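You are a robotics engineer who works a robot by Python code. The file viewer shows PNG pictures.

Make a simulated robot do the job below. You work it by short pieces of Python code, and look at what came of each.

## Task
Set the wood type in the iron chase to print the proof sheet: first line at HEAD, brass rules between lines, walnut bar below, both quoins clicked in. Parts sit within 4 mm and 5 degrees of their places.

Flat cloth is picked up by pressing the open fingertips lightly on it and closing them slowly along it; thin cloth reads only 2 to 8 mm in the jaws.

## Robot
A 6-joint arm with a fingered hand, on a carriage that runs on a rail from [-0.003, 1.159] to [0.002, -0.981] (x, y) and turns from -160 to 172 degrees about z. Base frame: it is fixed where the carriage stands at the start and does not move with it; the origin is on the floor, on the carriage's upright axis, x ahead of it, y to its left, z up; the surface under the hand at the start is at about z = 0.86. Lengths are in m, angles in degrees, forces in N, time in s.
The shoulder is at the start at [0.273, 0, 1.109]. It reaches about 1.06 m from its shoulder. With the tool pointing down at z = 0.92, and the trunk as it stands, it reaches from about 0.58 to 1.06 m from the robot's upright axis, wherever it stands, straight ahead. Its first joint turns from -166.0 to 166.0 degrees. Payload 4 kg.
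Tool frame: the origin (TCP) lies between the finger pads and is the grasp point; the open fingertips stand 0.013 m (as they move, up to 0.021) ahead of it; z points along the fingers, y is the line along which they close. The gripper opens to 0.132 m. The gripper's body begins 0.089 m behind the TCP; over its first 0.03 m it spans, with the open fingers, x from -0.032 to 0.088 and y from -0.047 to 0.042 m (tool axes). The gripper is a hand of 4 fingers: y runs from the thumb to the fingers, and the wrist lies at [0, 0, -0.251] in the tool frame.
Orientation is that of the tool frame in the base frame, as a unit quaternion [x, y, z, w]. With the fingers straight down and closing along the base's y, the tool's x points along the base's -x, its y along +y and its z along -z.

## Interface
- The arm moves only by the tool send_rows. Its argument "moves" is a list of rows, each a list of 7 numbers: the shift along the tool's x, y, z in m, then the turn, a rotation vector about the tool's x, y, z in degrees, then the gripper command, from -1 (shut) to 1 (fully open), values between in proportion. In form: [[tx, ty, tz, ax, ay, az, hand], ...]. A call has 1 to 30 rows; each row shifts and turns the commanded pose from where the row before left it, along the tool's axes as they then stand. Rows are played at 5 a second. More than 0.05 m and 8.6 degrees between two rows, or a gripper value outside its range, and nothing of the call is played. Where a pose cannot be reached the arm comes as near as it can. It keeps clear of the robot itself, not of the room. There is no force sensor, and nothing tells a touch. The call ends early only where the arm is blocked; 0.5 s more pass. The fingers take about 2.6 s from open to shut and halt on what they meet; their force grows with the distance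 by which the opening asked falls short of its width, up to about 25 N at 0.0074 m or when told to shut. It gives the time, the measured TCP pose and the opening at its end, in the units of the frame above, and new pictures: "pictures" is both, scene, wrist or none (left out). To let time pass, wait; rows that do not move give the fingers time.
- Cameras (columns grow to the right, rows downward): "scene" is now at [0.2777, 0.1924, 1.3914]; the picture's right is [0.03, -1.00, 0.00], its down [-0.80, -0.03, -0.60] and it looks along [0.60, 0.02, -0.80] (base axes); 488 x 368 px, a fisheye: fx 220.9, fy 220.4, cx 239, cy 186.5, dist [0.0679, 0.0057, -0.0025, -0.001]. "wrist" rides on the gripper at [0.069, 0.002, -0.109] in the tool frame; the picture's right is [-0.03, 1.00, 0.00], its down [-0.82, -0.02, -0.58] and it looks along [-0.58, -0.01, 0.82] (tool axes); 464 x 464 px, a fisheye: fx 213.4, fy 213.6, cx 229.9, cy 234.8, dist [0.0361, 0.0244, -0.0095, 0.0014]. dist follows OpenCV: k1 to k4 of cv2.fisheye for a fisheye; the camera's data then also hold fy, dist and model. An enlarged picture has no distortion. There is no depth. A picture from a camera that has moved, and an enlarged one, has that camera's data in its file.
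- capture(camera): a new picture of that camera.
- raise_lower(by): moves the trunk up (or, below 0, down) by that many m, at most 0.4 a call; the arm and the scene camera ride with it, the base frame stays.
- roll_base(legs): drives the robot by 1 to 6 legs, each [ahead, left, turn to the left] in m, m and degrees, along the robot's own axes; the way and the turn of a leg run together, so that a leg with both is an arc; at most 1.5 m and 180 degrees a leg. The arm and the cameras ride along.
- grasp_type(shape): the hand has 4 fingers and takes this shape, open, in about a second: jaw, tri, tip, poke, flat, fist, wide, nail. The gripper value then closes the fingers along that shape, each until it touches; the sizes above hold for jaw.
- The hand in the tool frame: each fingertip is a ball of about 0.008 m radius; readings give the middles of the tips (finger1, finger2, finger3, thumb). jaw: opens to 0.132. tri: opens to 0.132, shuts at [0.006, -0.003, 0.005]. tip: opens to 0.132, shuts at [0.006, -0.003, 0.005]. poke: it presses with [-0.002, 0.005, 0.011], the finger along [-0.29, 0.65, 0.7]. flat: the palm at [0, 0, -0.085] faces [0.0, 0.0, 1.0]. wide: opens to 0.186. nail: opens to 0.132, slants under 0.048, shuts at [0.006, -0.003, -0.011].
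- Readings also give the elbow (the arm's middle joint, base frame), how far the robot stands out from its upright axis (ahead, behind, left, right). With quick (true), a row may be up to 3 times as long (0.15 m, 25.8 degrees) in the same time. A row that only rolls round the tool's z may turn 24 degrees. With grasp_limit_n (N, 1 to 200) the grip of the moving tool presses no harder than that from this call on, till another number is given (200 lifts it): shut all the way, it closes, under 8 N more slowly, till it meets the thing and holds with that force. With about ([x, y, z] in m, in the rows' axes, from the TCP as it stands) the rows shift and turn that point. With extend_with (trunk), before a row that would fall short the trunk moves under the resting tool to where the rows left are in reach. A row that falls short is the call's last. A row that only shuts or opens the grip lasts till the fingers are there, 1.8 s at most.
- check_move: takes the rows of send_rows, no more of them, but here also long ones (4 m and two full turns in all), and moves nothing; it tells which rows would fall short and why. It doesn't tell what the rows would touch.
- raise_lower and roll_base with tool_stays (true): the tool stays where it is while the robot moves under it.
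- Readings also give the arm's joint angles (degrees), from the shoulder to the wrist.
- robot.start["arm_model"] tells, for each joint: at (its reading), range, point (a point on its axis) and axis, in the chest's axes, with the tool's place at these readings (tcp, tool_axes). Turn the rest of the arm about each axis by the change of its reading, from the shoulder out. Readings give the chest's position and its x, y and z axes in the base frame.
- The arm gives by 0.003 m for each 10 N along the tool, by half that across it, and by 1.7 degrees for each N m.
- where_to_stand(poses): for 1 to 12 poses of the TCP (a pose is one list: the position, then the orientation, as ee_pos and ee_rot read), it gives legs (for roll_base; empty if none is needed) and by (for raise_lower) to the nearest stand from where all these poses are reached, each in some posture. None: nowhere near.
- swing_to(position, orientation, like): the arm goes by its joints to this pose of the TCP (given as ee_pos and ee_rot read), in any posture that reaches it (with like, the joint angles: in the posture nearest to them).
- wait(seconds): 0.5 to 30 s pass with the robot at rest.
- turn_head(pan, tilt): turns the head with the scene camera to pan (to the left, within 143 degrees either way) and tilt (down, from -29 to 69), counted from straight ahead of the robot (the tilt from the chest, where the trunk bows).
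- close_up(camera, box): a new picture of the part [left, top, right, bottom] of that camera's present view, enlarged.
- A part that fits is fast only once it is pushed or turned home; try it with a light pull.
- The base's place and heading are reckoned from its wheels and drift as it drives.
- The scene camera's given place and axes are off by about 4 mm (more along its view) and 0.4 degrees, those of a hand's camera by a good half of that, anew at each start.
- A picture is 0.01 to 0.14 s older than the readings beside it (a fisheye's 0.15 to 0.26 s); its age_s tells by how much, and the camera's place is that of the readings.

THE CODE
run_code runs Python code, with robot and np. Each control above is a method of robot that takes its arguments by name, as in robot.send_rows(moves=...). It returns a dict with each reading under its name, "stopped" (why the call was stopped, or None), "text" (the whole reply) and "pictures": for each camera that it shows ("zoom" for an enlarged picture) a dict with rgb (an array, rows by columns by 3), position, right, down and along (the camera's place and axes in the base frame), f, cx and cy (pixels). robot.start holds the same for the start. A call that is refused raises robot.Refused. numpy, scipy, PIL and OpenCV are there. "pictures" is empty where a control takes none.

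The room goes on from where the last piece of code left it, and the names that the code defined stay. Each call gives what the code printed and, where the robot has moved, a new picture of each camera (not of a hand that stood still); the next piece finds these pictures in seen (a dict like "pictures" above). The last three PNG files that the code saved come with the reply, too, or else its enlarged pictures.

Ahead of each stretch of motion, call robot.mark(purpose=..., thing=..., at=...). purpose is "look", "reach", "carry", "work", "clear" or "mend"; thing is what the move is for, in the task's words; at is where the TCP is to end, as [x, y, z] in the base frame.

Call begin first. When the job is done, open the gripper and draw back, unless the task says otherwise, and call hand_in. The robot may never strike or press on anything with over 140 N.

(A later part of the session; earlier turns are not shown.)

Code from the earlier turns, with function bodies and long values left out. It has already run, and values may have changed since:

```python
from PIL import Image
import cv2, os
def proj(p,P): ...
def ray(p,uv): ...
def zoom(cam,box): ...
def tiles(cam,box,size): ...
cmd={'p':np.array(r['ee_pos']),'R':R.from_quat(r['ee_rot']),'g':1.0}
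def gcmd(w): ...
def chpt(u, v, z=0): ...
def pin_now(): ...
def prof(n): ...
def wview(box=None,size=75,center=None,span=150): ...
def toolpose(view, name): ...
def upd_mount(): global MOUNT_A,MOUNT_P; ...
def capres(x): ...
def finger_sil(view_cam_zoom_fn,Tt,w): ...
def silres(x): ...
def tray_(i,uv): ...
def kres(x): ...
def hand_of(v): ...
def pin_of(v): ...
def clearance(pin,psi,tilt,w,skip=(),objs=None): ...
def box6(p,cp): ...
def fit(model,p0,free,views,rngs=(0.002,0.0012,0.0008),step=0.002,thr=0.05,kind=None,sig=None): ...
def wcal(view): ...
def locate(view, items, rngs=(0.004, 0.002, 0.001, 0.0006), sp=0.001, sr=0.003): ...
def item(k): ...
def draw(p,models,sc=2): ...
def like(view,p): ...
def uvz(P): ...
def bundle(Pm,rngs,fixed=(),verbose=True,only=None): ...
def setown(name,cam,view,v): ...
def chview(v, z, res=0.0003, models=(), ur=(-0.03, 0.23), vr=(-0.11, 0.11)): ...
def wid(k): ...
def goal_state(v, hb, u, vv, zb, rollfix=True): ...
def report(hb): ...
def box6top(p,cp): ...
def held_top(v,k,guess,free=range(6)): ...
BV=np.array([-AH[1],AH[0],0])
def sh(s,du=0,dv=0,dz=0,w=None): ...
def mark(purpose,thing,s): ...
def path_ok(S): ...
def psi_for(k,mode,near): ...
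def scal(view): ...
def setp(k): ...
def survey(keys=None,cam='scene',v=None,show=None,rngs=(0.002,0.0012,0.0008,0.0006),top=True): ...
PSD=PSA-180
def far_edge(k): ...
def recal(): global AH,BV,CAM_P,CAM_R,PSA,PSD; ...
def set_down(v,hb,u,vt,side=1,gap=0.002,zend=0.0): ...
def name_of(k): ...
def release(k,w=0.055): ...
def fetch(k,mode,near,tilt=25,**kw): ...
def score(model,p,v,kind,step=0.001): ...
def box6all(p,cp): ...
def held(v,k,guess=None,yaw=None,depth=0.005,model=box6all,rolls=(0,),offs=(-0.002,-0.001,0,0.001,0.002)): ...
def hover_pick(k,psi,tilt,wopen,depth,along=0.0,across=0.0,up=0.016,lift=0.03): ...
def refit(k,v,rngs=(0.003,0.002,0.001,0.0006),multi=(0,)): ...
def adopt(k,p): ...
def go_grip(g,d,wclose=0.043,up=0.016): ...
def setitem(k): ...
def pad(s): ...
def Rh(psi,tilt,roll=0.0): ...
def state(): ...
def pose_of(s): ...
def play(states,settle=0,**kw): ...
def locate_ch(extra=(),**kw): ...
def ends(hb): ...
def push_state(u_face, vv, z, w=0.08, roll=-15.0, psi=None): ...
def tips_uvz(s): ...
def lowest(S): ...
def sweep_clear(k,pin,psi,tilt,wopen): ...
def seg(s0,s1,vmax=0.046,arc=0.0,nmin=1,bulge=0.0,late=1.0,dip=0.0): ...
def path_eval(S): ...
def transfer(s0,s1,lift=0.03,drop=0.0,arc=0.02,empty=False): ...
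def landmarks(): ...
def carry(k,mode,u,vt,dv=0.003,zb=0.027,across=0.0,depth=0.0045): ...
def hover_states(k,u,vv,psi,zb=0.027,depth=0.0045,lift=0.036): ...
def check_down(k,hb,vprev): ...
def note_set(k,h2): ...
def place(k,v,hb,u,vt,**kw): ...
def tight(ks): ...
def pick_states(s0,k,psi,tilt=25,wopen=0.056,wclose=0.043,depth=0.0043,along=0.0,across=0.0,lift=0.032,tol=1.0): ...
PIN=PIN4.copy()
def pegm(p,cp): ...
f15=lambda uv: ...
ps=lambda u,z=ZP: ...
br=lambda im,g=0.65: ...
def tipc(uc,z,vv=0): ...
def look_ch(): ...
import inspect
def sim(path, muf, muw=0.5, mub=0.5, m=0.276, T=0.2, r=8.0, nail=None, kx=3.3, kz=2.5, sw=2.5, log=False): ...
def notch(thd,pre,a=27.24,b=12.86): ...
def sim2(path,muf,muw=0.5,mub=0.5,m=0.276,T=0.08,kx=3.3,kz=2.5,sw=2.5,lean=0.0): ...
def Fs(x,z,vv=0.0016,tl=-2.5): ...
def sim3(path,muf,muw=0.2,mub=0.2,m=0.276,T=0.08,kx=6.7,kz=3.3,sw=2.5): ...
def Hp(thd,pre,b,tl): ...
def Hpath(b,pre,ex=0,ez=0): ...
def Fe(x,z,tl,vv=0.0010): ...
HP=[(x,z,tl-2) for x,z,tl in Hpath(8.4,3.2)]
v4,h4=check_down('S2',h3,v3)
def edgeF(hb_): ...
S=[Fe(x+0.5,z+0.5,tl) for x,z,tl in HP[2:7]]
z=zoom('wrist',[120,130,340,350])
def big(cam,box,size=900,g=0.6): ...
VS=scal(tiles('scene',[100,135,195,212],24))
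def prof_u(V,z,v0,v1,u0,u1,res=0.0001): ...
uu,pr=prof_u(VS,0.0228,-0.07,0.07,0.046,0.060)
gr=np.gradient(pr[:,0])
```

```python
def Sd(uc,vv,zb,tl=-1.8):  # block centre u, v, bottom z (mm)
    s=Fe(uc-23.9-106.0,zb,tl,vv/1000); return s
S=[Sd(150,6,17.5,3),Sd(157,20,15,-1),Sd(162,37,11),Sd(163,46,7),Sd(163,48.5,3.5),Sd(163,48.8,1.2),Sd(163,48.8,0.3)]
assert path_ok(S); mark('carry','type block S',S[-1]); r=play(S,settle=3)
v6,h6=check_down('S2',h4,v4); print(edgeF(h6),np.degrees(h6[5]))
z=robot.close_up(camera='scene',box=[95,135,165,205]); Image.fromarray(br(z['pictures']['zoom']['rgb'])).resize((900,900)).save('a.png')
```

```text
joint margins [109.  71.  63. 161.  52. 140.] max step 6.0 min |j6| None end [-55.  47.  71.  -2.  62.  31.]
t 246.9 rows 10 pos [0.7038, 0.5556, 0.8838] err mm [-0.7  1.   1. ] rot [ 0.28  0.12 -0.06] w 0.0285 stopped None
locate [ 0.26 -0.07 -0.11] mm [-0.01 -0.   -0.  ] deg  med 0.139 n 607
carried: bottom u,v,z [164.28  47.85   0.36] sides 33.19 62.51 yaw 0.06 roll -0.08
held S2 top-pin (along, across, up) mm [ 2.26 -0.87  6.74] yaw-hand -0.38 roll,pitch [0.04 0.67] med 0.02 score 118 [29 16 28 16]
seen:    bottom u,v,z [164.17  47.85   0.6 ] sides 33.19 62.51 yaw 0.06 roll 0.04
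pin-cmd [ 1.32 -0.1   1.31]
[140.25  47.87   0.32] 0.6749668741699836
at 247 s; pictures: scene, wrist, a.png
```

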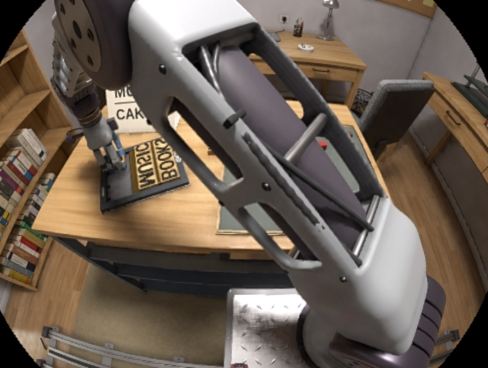

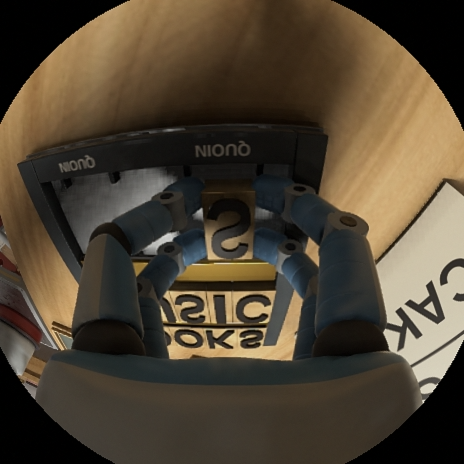

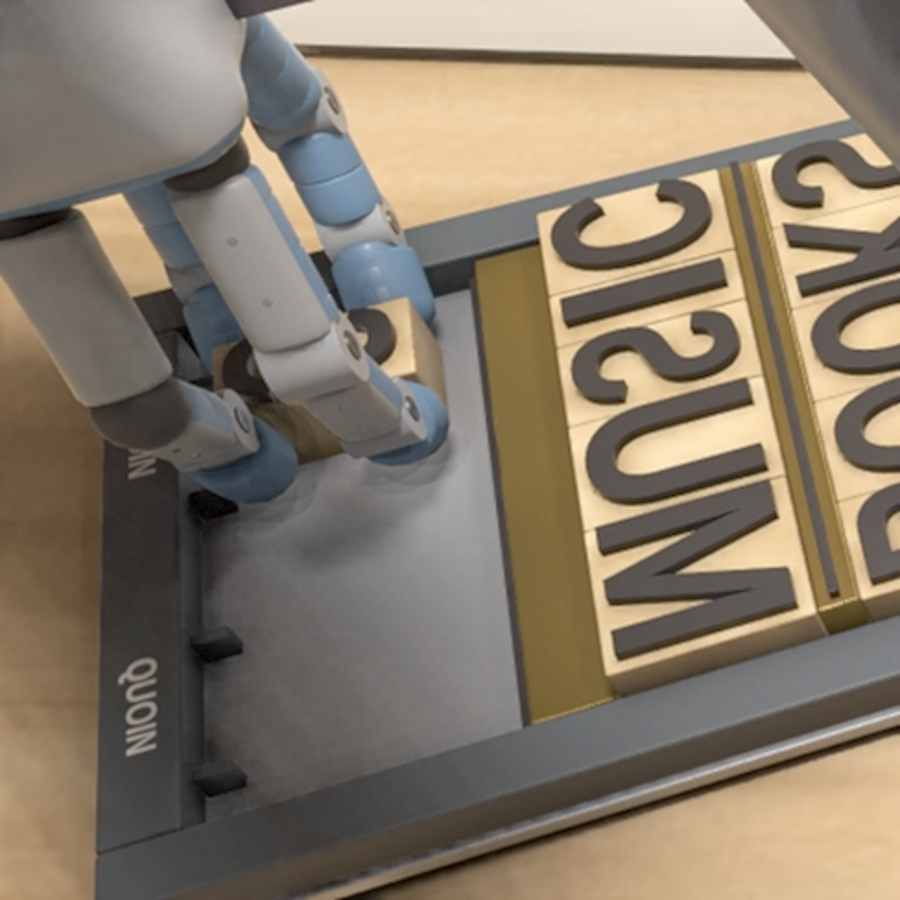

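```python
note_set('S2',h6)
s=sh(state(),w=0.0345); mark('clear','type block S',sh(s,dz=0.04))
s1=np.array([*chpt(0.125,-0.008,0.062),PSD,0,0.05,-15])
S=[s,s,s]+[sh(s,dz=d) for d in(0.005,0.016)]+seg(sh(s,dz=0.03),s1); assert path_ok(S)
play(S,settle=0)
mark('mend','brass rule',s1)
r=robot.grasp_type(shape='nail'); last=r; print(r['text']); cmd.update(wmax=0.132,w=0.132,g=1.0)
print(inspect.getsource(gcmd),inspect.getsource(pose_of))
```

```text
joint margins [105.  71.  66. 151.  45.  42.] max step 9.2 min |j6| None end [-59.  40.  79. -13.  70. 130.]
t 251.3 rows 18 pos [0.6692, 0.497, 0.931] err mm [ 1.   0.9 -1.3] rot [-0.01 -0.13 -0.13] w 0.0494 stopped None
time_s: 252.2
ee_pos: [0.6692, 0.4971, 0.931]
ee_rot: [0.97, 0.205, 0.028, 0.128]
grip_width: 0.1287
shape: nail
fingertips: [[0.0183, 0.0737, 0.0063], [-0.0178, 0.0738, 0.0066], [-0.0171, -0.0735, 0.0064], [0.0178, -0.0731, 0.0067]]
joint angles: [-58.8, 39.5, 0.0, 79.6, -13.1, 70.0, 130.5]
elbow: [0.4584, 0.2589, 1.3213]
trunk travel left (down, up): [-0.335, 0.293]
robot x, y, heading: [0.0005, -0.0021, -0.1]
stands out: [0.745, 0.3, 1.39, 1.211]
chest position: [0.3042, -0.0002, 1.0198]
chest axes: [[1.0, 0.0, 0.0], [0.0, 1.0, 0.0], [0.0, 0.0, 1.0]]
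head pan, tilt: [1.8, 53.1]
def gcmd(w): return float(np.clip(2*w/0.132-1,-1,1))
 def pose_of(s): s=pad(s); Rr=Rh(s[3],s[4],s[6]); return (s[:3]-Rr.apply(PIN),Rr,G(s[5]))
at 252 s; pictures: scene, wrist
```

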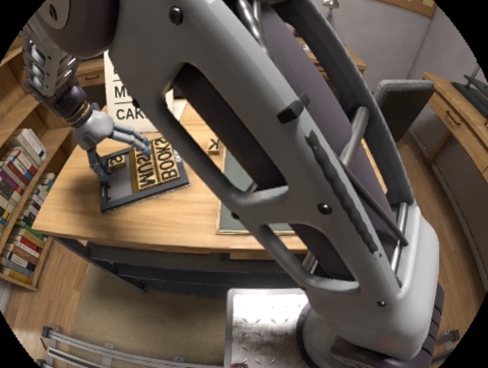

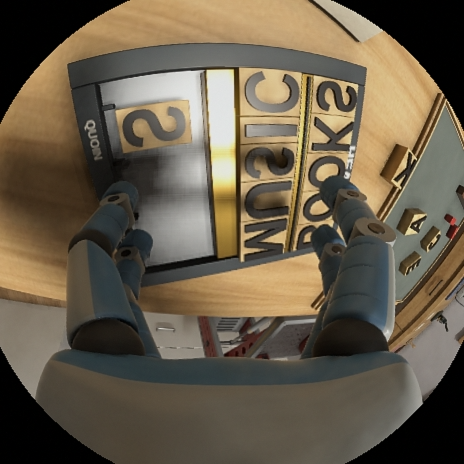

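```python
s0=state(); s1=np.array([*chpt(0.122,-0.022,0.048),PSD,0,0.03,-25])
S=seg(s0,s1,nmin=8); assert path_ok(S)
mark('mend','brass rule',s1); r=play(S,settle=5); print(r['fingertips'],r['grip_width'])
v=look_ch()
Image.fromarray(big('wrist',[90,130,370,410],900)).save('a.png'); Image.fromarray(big('scene',[85,110,175,200],900)).save('b.png')
```

```text
joint margins [102.  75.  68. 144.  39.  36.] max step 1.1 min |j6| None end [-62.  43.  78. -20.  76. 136.]
t 255.0 rows 13 pos [0.6557, 0.4877, 0.9184] err mm [-0.6 -0.8  0.4] rot [-0.03 -0.03 -0.01] w 0.031 stopped None
[[0.018, 0.0231, -0.0115], [-0.0183, 0.0229, -0.011], [-0.0176, -0.023, -0.0104], [0.0178, -0.0232, -0.0108]] 0.031
locate [ 1.27  0.44 -1.01] mm [ 0.11 -0.03  0.  ] deg  med 0.091 n 831
tips [[108.4, -3.8, 72.8], [108.4, -40.1, 72.2], [149.7, -39.4, 52.3], [150.1, -4.0, 52.6]] cmd [[101.2, -22.0, 57.7], [142.8, -22.0, 38.3]]
at 255 s; pictures: scene, wrist, a.png, b.png
```

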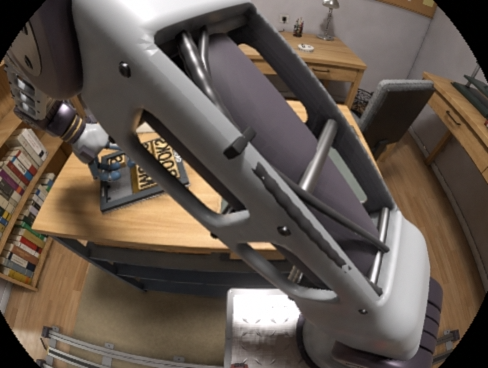

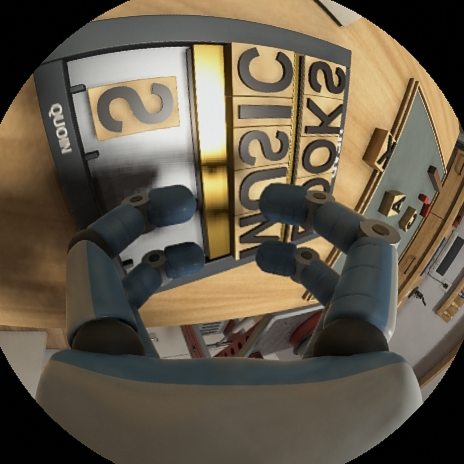

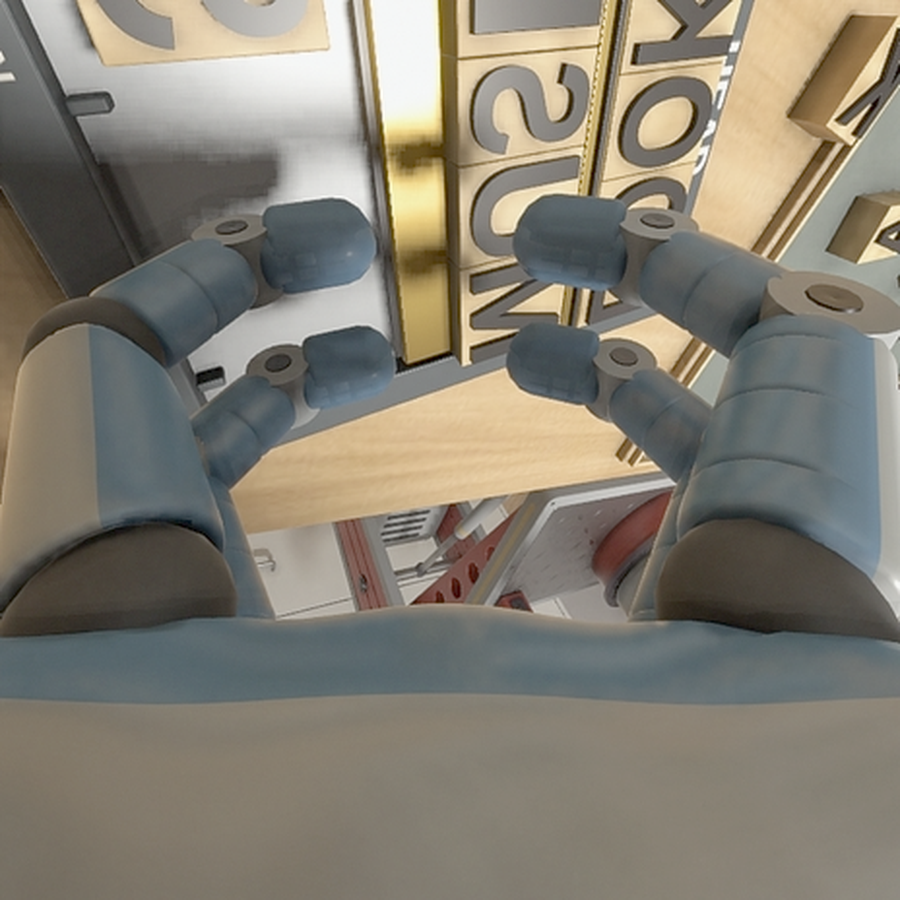

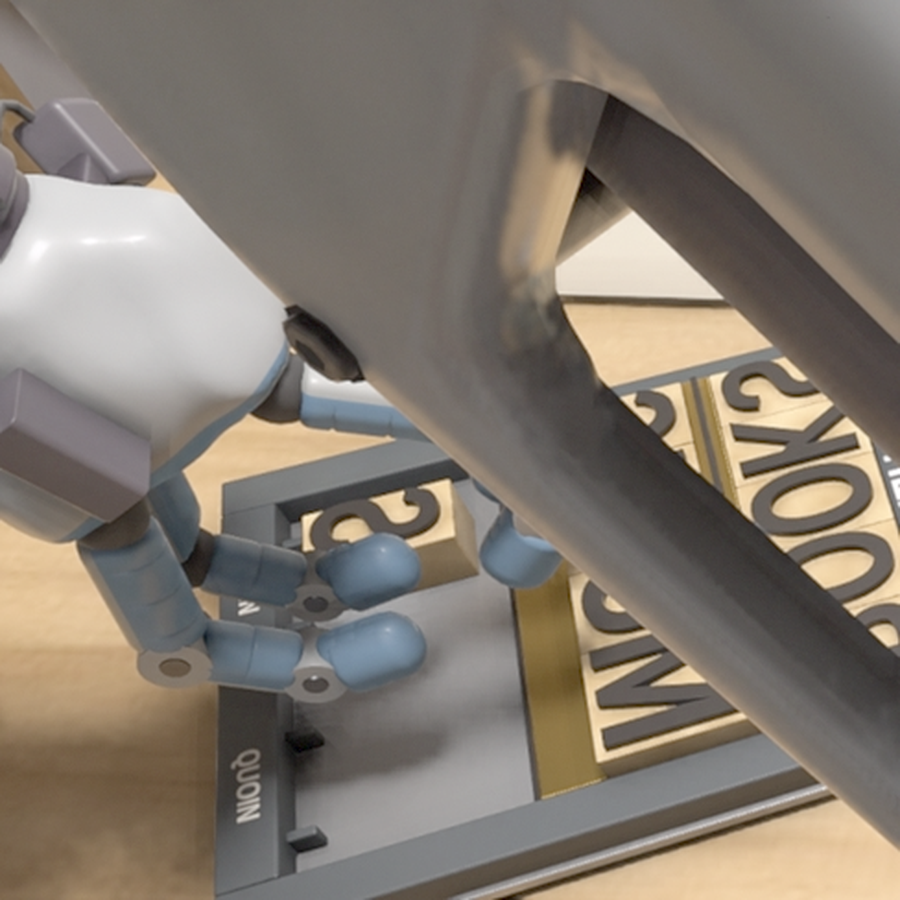

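```python
def toolpt(px,xp,box,size=900):
    z=zoom('wrist',box); sc=z['rgb'].shape[1]/size; uv=(np.array(px,float)+0.5)*sc-0.5
    zc=wcal([z])[0]; p_,Rt=hand_of([zc]); d=Rt.inv().apply(ray(zc,uv)); o=Rt.inv().apply(zc['position']-p_)
    return (o+d*((xp-o[0])/d[:,0])[:,None])*1000
box=[90,130,370,410]
for xp in(0.0255,0.027):
    print(xp,toolpt([[238,226],[655,220],[833,298]],xp,box).round(1).tolist())
print(toolpt([[281,363],[622,357]],-0.018+0.008,box).round(1).tolist())
print(toolpt([[376,243],[513,240]],0.018,box).round(1).tolist())
z=zoom('wrist',box); zc=wcal([z])[0]; p_,Rt=hand_of([zc]); im=cv2.resize(br(z['rgb']),(900,900))
for t in last['fingertips']:
    P=p_+Rt.apply(t); uv=(proj(zc,P)[0]+0.5)*900/z['rgb'].shape[1]-0.5; rr=0.008/((P-zc['position'])@zc['along'])*zc['f']*900/z['rgb'].shape[1]
    cv2.circle(im,tuple(int(round(q)) for q in uv),int(round(rr)),(0,255,255),1,cv2.LINE_AA)
Image.fromarray(im).save('a.png')
```

```text
0.0255 [[25.5, -45.4, -12.9], [25.5, 43.1, -14.7], [25.5, 59.9, -44.7]]
0.027 [[27.0, -43.7, -16.3], [27.0, 41.6, -18.0], [27.0, 57.8, -46.9]]
[[-10.0, -43.2, -17.2], [-10.0, 42.1, -17.2]]
[[18.0, -17.2, -7.5], [18.0, 14.7, -7.6]]
at 255 s; pictures: a.png
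```

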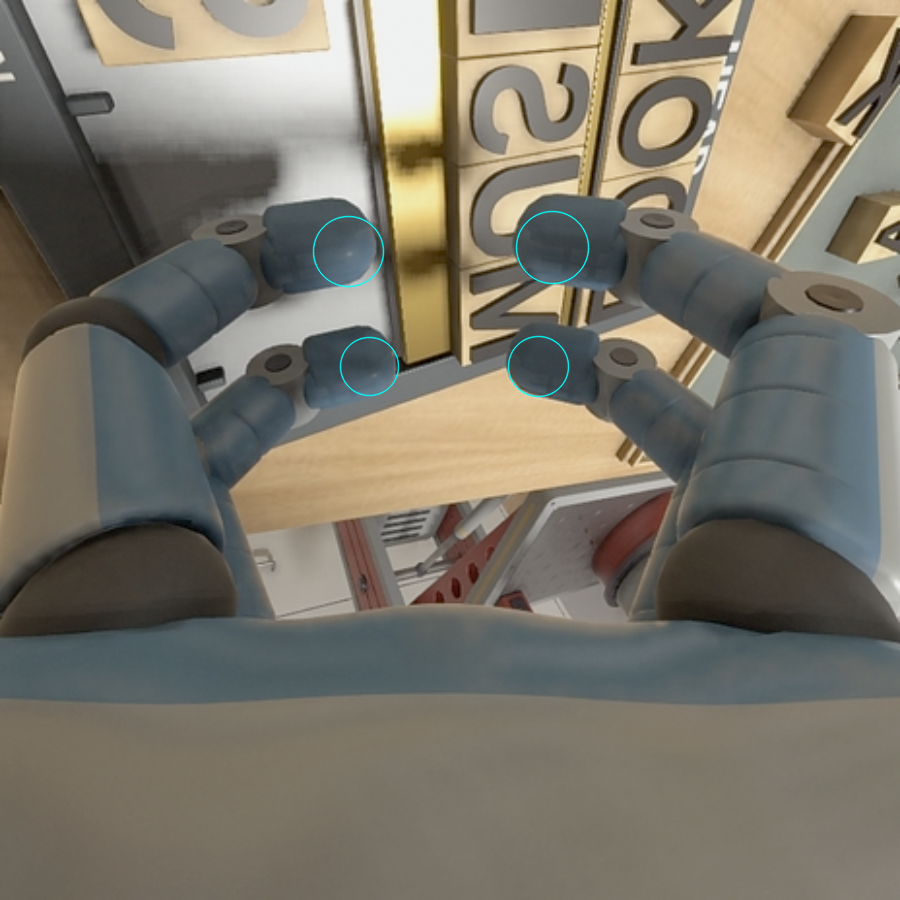

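```python
s0=state(); s1=np.array([*chpt(0.108,-0.012,0.046),PSD,0,0.064,-25])
S=seg(s0,s1,nmin=4); assert path_ok(S)
mark('mend','brass rule',s1); r=play(S,settle=5); print(r['fingertips'],r['grip_width'])
v=look_ch()
Image.fromarray(big('wrist',[90,130,370,410],900)).save('a.png'); Image.fromarray(big('scene',[85,110,175,200],900)).save('b.png')
```

```text
joint margins [102.  75.  69. 144.  39.  36.] max step 0.5 min |j6| None end [-61.  43.  78. -20.  76. 135.]
t 256.9 rows 9 pos [0.6714, 0.4786, 0.9162] err mm [ 0.3 -1.1  0.2] rot [-0.03 -0.03 -0.01] w 0.0641 stopped None
[[0.0175, 0.0405, 0.0004], [-0.0184, 0.0398, -0.0004], [-0.0176, -0.0398, -0.0001], [0.0193, -0.0405, -0.0001]] 0.0641
locate [ 1.72 -0.53 -0.18] mm [0.17 0.04 0.03] deg  med 0.071 n 942
tips [[73.1, 6.3, 67.1], [74.1, -29.6, 67.6], [146.2, -28.9, 33.9], [146.9, 8.0, 33.6]] cmd [[71.7, -12.0, 62.9], [144.3, -12.0, 29.1]]
at 257 s; pictures: scene, wrist, a.png, b.png
```

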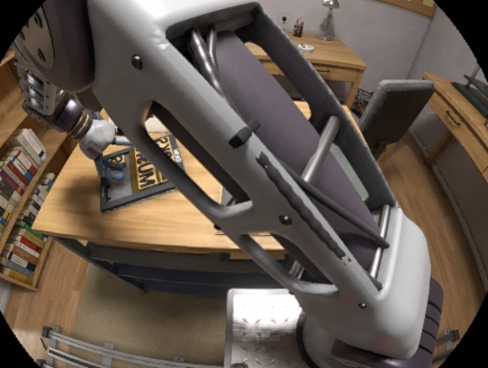

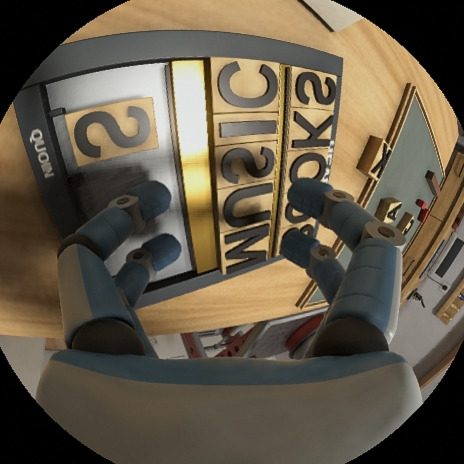

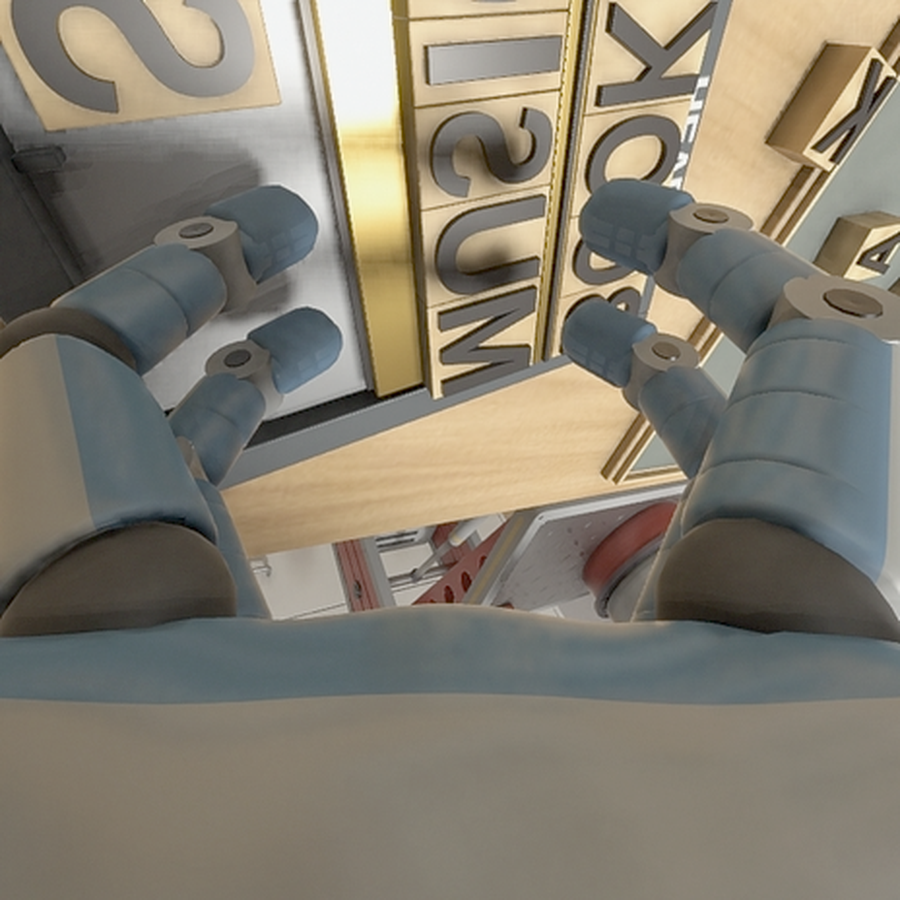

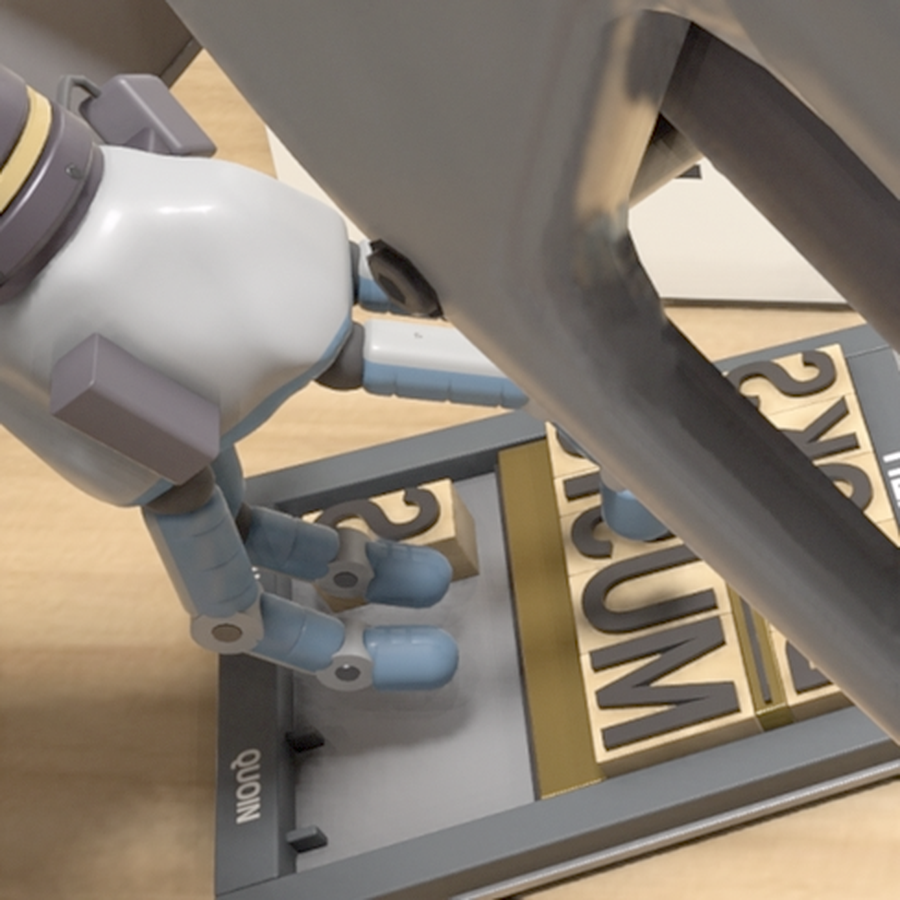

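```python
a1=toolpt([[197,231],[710,215],[853,301]],0.027,box); a2=toolpt([[237,358],[665,351]],-0.0095,box); print(a1.round(1),a2.round(1))
ft=np.array(last['fingertips'])*1000
for nm,j,t in(('thumb',a1[0],ft[3]),('f1',a1[1],ft[0]),('f3',a2[0],ft[2]),('f2',a2[1],ft[1])):
    d=t[1:]-j[1:]; print(nm,np.hypot(*d).round(1),np.degrees(np.arctan2(abs(d[0]),d[1])).round(1))
# scene view: discs of finger3 lie in the plane v = v_tip - 8.5 mm
z=scal([zoom('scene',[85,110,175,200])])[0]; uv=(np.array([[346,672],[227,632],[458,660]],float)+0.5)*z['rgb'].shape[1]/900-0.5; d=ray(z,uv)
for dd,vv in zip(d,(-0.0289-0.0085,-0.0289-0.0095,-0.0289)):
    t=((chpt(0,vv,0)-z['position'])@BV)/(dd@BV); print((uvz(z['position']+dd*t)*1000).round(1))
```

```text
[[ 27.  -51.4 -18.3]
 [ 27.   53.4 -16.2]
 [ 27.   60.1 -47.8]] [[ -9.5 -54.9 -15.6]
 [ -9.5  53.1 -15.8]]
thumb 21.2 31.0
f1 21.0 37.8
f3 21.6 44.2
f2 20.4 40.8
[167.4 -37.4  39.4]
[186.1 -38.4  67.5]
[141.4 -28.9  23.6]
at 257 s; pictures: 2868_zoom.png, 2869_zoom.png, 2870_zoom.png
```

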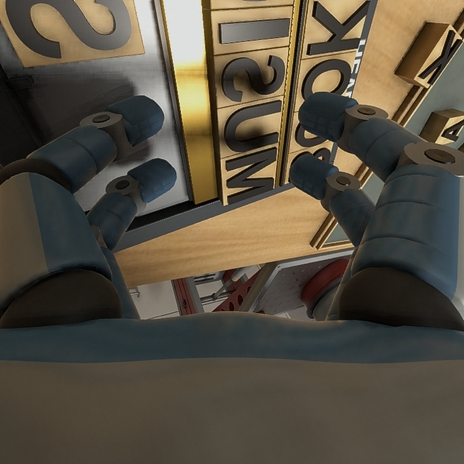

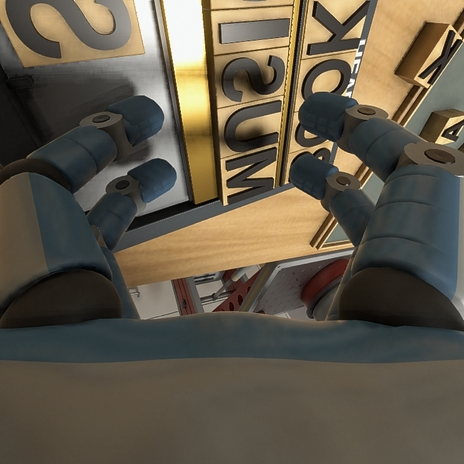

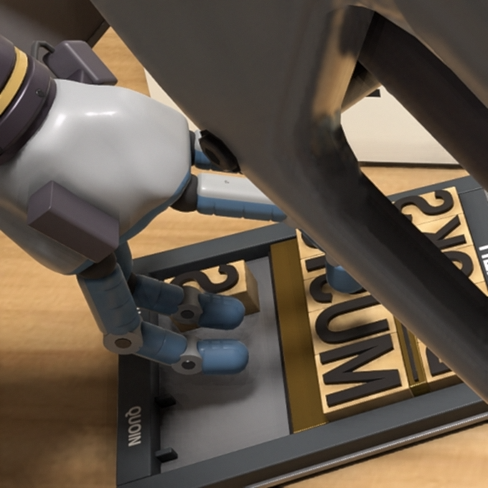

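```python
TN=np.array([0,-0.0355,-0.006]); WN=0.055; RN=-26.0; OFFN=np.array([0.0,0.0,0.0])
def tipn(u,z,vv=-8,roll=None):
    rl=RN if roll is None else roll
    return np.array([*(chpt(u/1000,vv/1000,z/1000)-OFFN+Rh(PSD,0,rl).apply(PIN-TN)),PSD,0,WN,rl])
S=[tipn(146,31),tipn(145.5,28),tipn(145,24),tipn(144,19),tipn(143,15)]; assert path_ok(S)
mark('mend','brass rule',S[-1]); r=play(S,settle=5); print(r['fingertips'],r['grip_width'])
v=look_ch()
Image.fromarray(big('wrist',[90,130,370,410],900)).save('a.png'); Image.fromarray(big('scene',[95,140,155,200],900)).save('b.png')
```

```text
joint margins [103.  73.  69. 143.  39.  36.] max step 1.6 min |j6| None end [-61.  45.  78. -21.  74. 136.]
t 259.0 rows 10 pos [0.6747, 0.4807, 0.8907] err mm [-0.8  0.9  0.1] rot [ 0.28 -0.1   0.06] w 0.0538 stopped None
[[0.0178, 0.0348, -0.0062], [-0.0184, 0.0346, -0.0061], [-0.0178, -0.0346, -0.0059], [0.0182, -0.035, -0.0065]] 0.0538
locate [ 1.71  0.97 -1.21] mm [-0.03 -0.08  0.01] deg  med 0.117 n 810
tips [[81.7, 10.7, 45.9], [81.8, -25.5, 45.6], [144.0, -24.8, 15.2], [144.6, 11.2, 15.7]] cmd [[74.4, -8.0, 36.2], [138.2, -8.0, 5.1]]
at 259 s; pictures: scene, wrist, a.png, b.png
```

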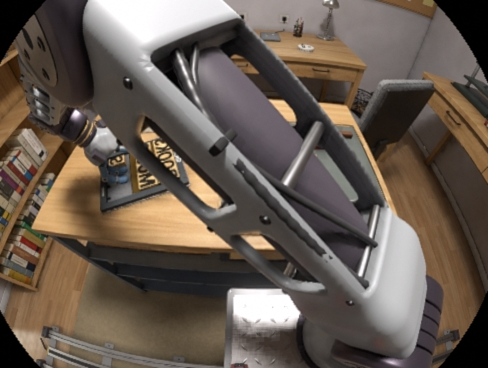

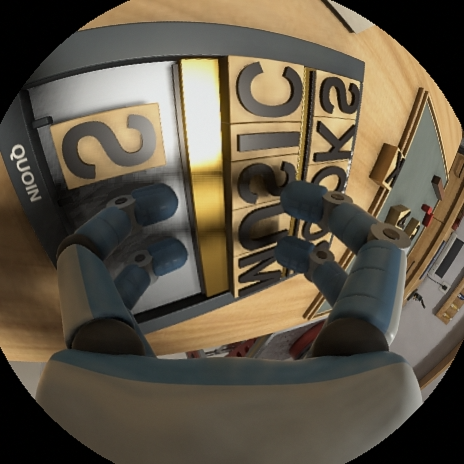

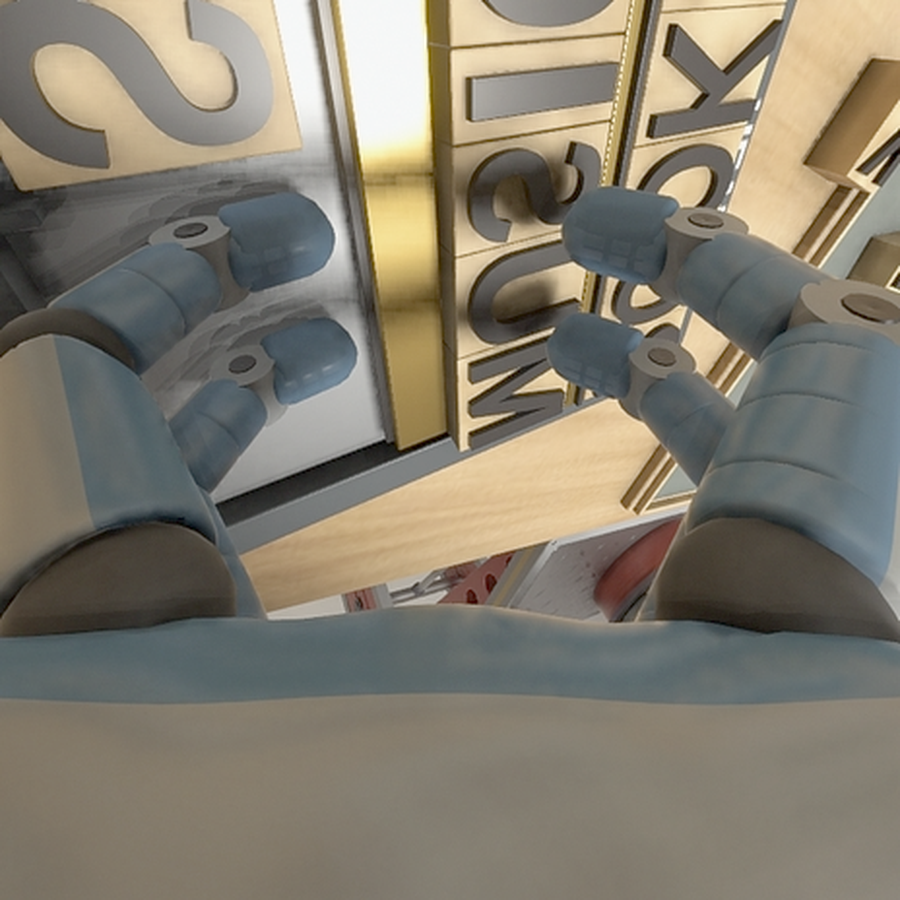

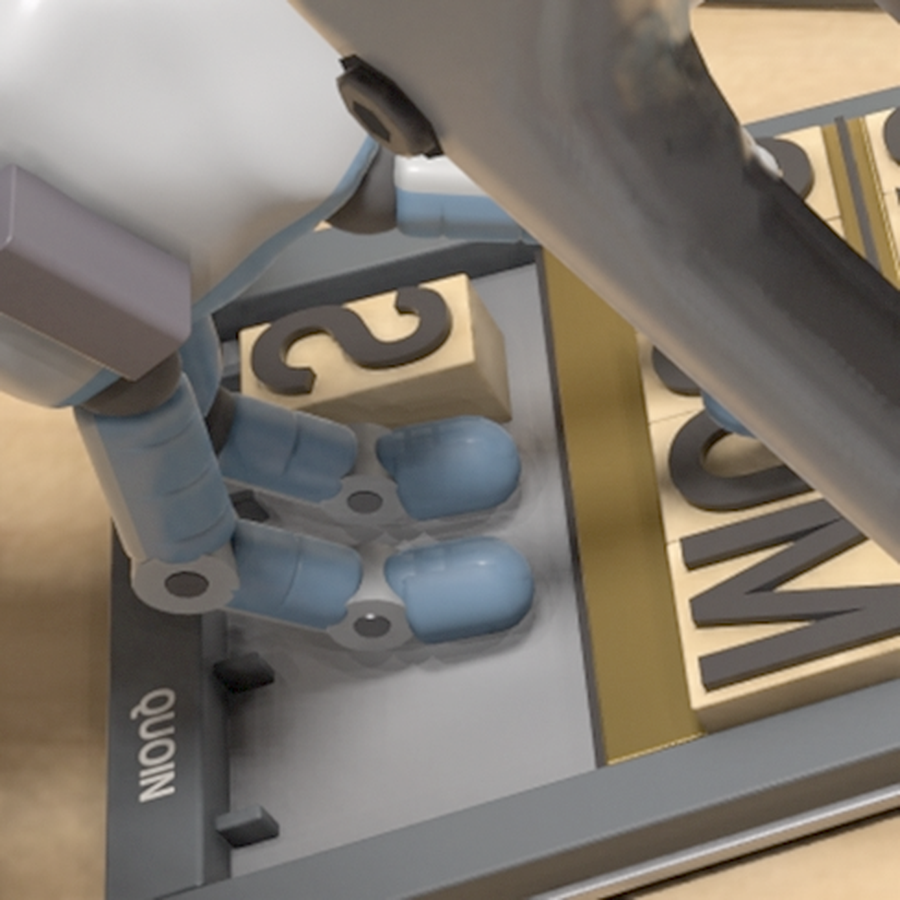

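```python
S=[tipn(142,12),tipn(141,9.5),tipn(140.5,7.6)]
mark('mend','brass rule',S[-1]); r=play(S,settle=3); print(r['fingertips'],r['grip_width'])
v=look_ch()
Image.fromarray(big('wrist',[90,150,230,290],900)).save('a.png'); Image.fromarray(big('scene',[105,155,145,195],900)).save('b.png')
```

```text
t 260.6 rows 6 pos [0.6765, 0.4788, 0.8842] err mm [0.  1.3 1. ] rot [ 0.39 -0.07  0.06] w 0.0547 stopped None
[[0.0178, 0.0348, -0.0062], [-0.0184, 0.0346, -0.0061], [-0.0178, -0.0346, -0.0059], [0.0182, -0.035, -0.0065]] 0.0547
locate [ 1.74  1.13 -0.56] mm [-0.03 -0.04 -0.02] deg  med 0.11 n 779
tips [[79.6, 10.5, 39.7], [79.7, -25.7, 39.4], [142.0, -25.0, 9.2], [142.6, 11.0, 9.7]] cmd [[71.9, -8.0, 28.8], [135.7, -8.0, -2.3]]
at 261 s; pictures: scene, wrist, a.png, b.png
```

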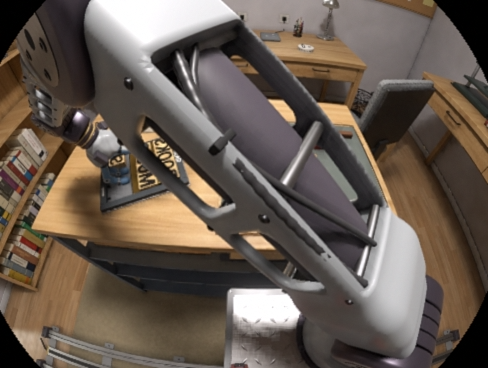

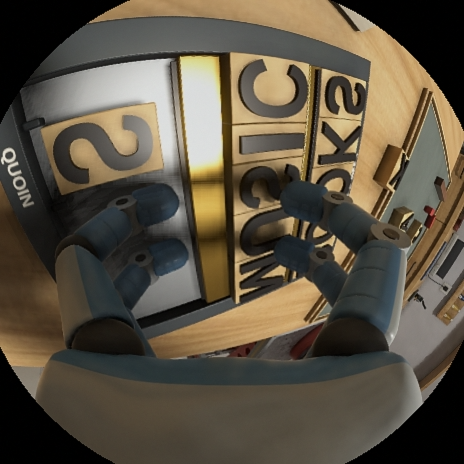

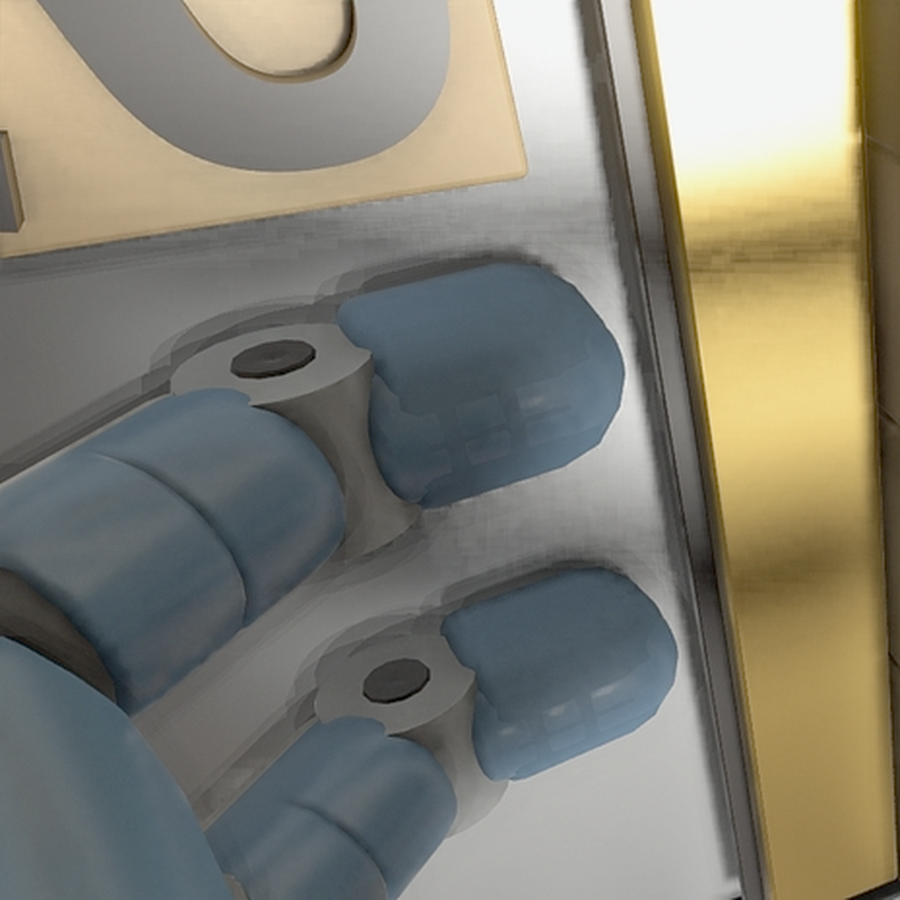

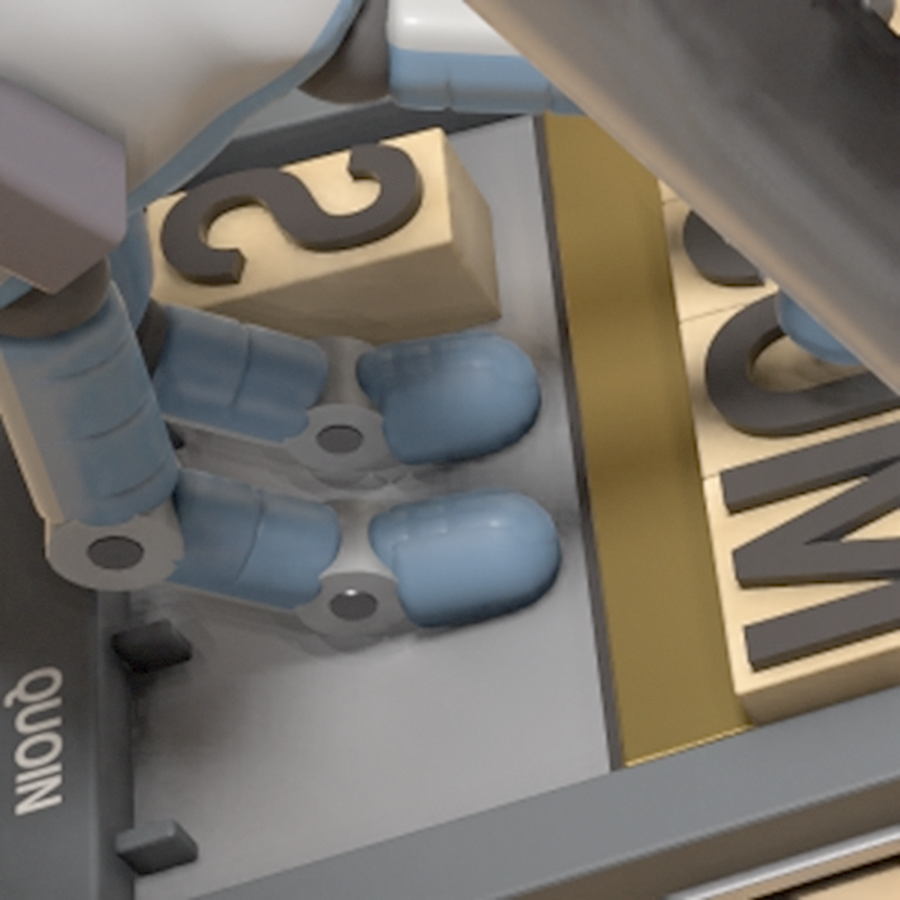

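```python
S=[tipn(139,6.6),tipn(136,6.4),tipn(133.5,6.4),tipn(131.5,6.6),tipn(130.7,6.8)]
mark('mend','brass rule',S[-1]); r=play(S,settle=3); print(r['fingertips'],r['grip_width'])
v=look_ch()
Image.fromarray(big('wrist',[90,150,230,290],900)).save('a.png'); Image.fromarray(big('scene',[110,155,150,195],900)).save('b.png')
```

```text
t 262.6 rows 8 pos [0.6784, 0.4714, 0.8855] err mm [-2.   2.8  3.1] rot [ 0.72  0.08 -0.08] w 0.0552 stopped None
[[0.0178, 0.0348, -0.0062], [-0.0184, 0.0346, -0.0061], [-0.0175, -0.0371, -0.0053], [0.0186, -0.0358, -0.0068]] 0.0552
locate [ 1.01  0.64 -0.17] mm [0.15 0.02 0.1 ] deg  med 0.099 n 785
tips [[71.5, 9.9, 40.7], [71.7, -26.3, 40.4], [136.2, -25.3, 9.2], [135.7, 10.7, 11.2]] cmd [[62.1, -8.0, 28.0], [125.9, -8.0, -3.1]]
at 263 s; pictures: scene, wrist, a.png, b.png
```

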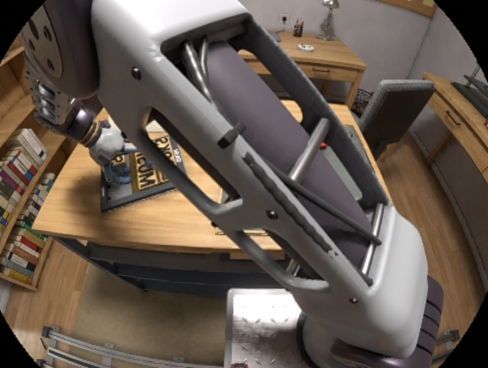

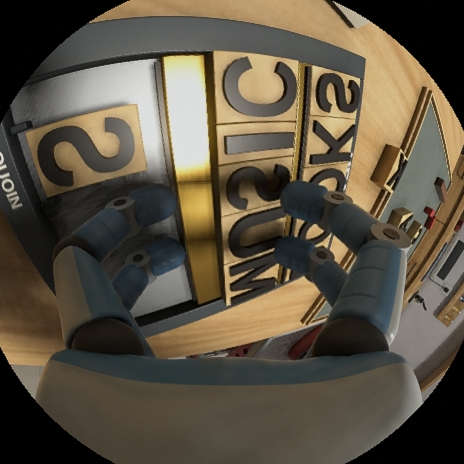

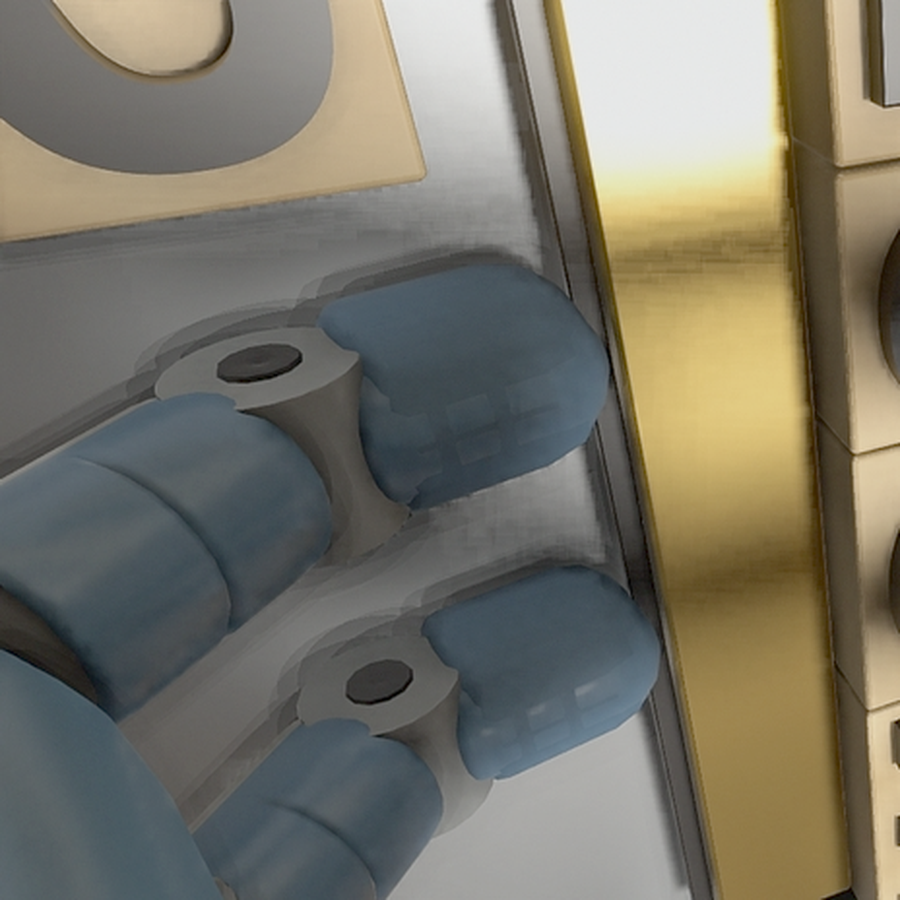

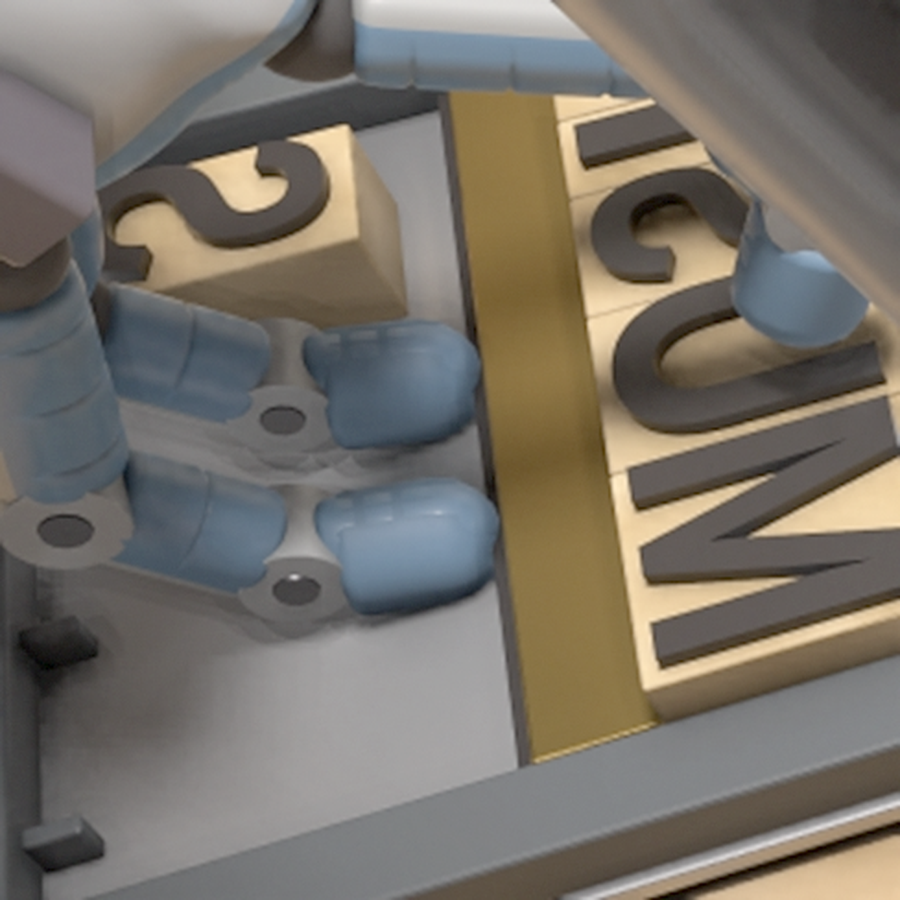

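```python
S=[tipn(130.2,8.6),tipn(129.6,10.6),tipn(129.3,12.6),tipn(129.2,15),tipn(129.2,17.5)]
mark('mend','brass rule',S[-1]); r=play(S,settle=2); print(r['fingertips'],r['grip_width'])
v=look_ch()
Image.fromarray(big('wrist',[90,150,230,290],900)).save('a.png'); Image.fromarray(big('scene',[110,155,150,195],900)).save('b.png')
```

```text
t 264.3 rows 7 pos [0.6767, 0.4712, 0.8921] err mm [-4.3  4.  -1. ] rot [0.47 0.08 0.15] w 0.0552 stopped None
[[0.0178, 0.0348, -0.0062], [-0.0184, 0.0346, -0.0061], [-0.0175, -0.0371, -0.0053], [0.0186, -0.0355, -0.0059]] 0.0552
locate [ 1.49 -0.54  1.24] mm [ 0.2  -0.04  0.01] deg  med 0.101 n 797
tips [[71.4, 9.0, 47.7], [71.5, -27.2, 47.4], [135.9, -26.2, 15.8], [134.7, 9.9, 17.1]] cmd [[60.6, -8.0, 38.7], [124.4, -8.0, 7.6]]
at 265 s; pictures: scene, wrist, a.png, b.png
```

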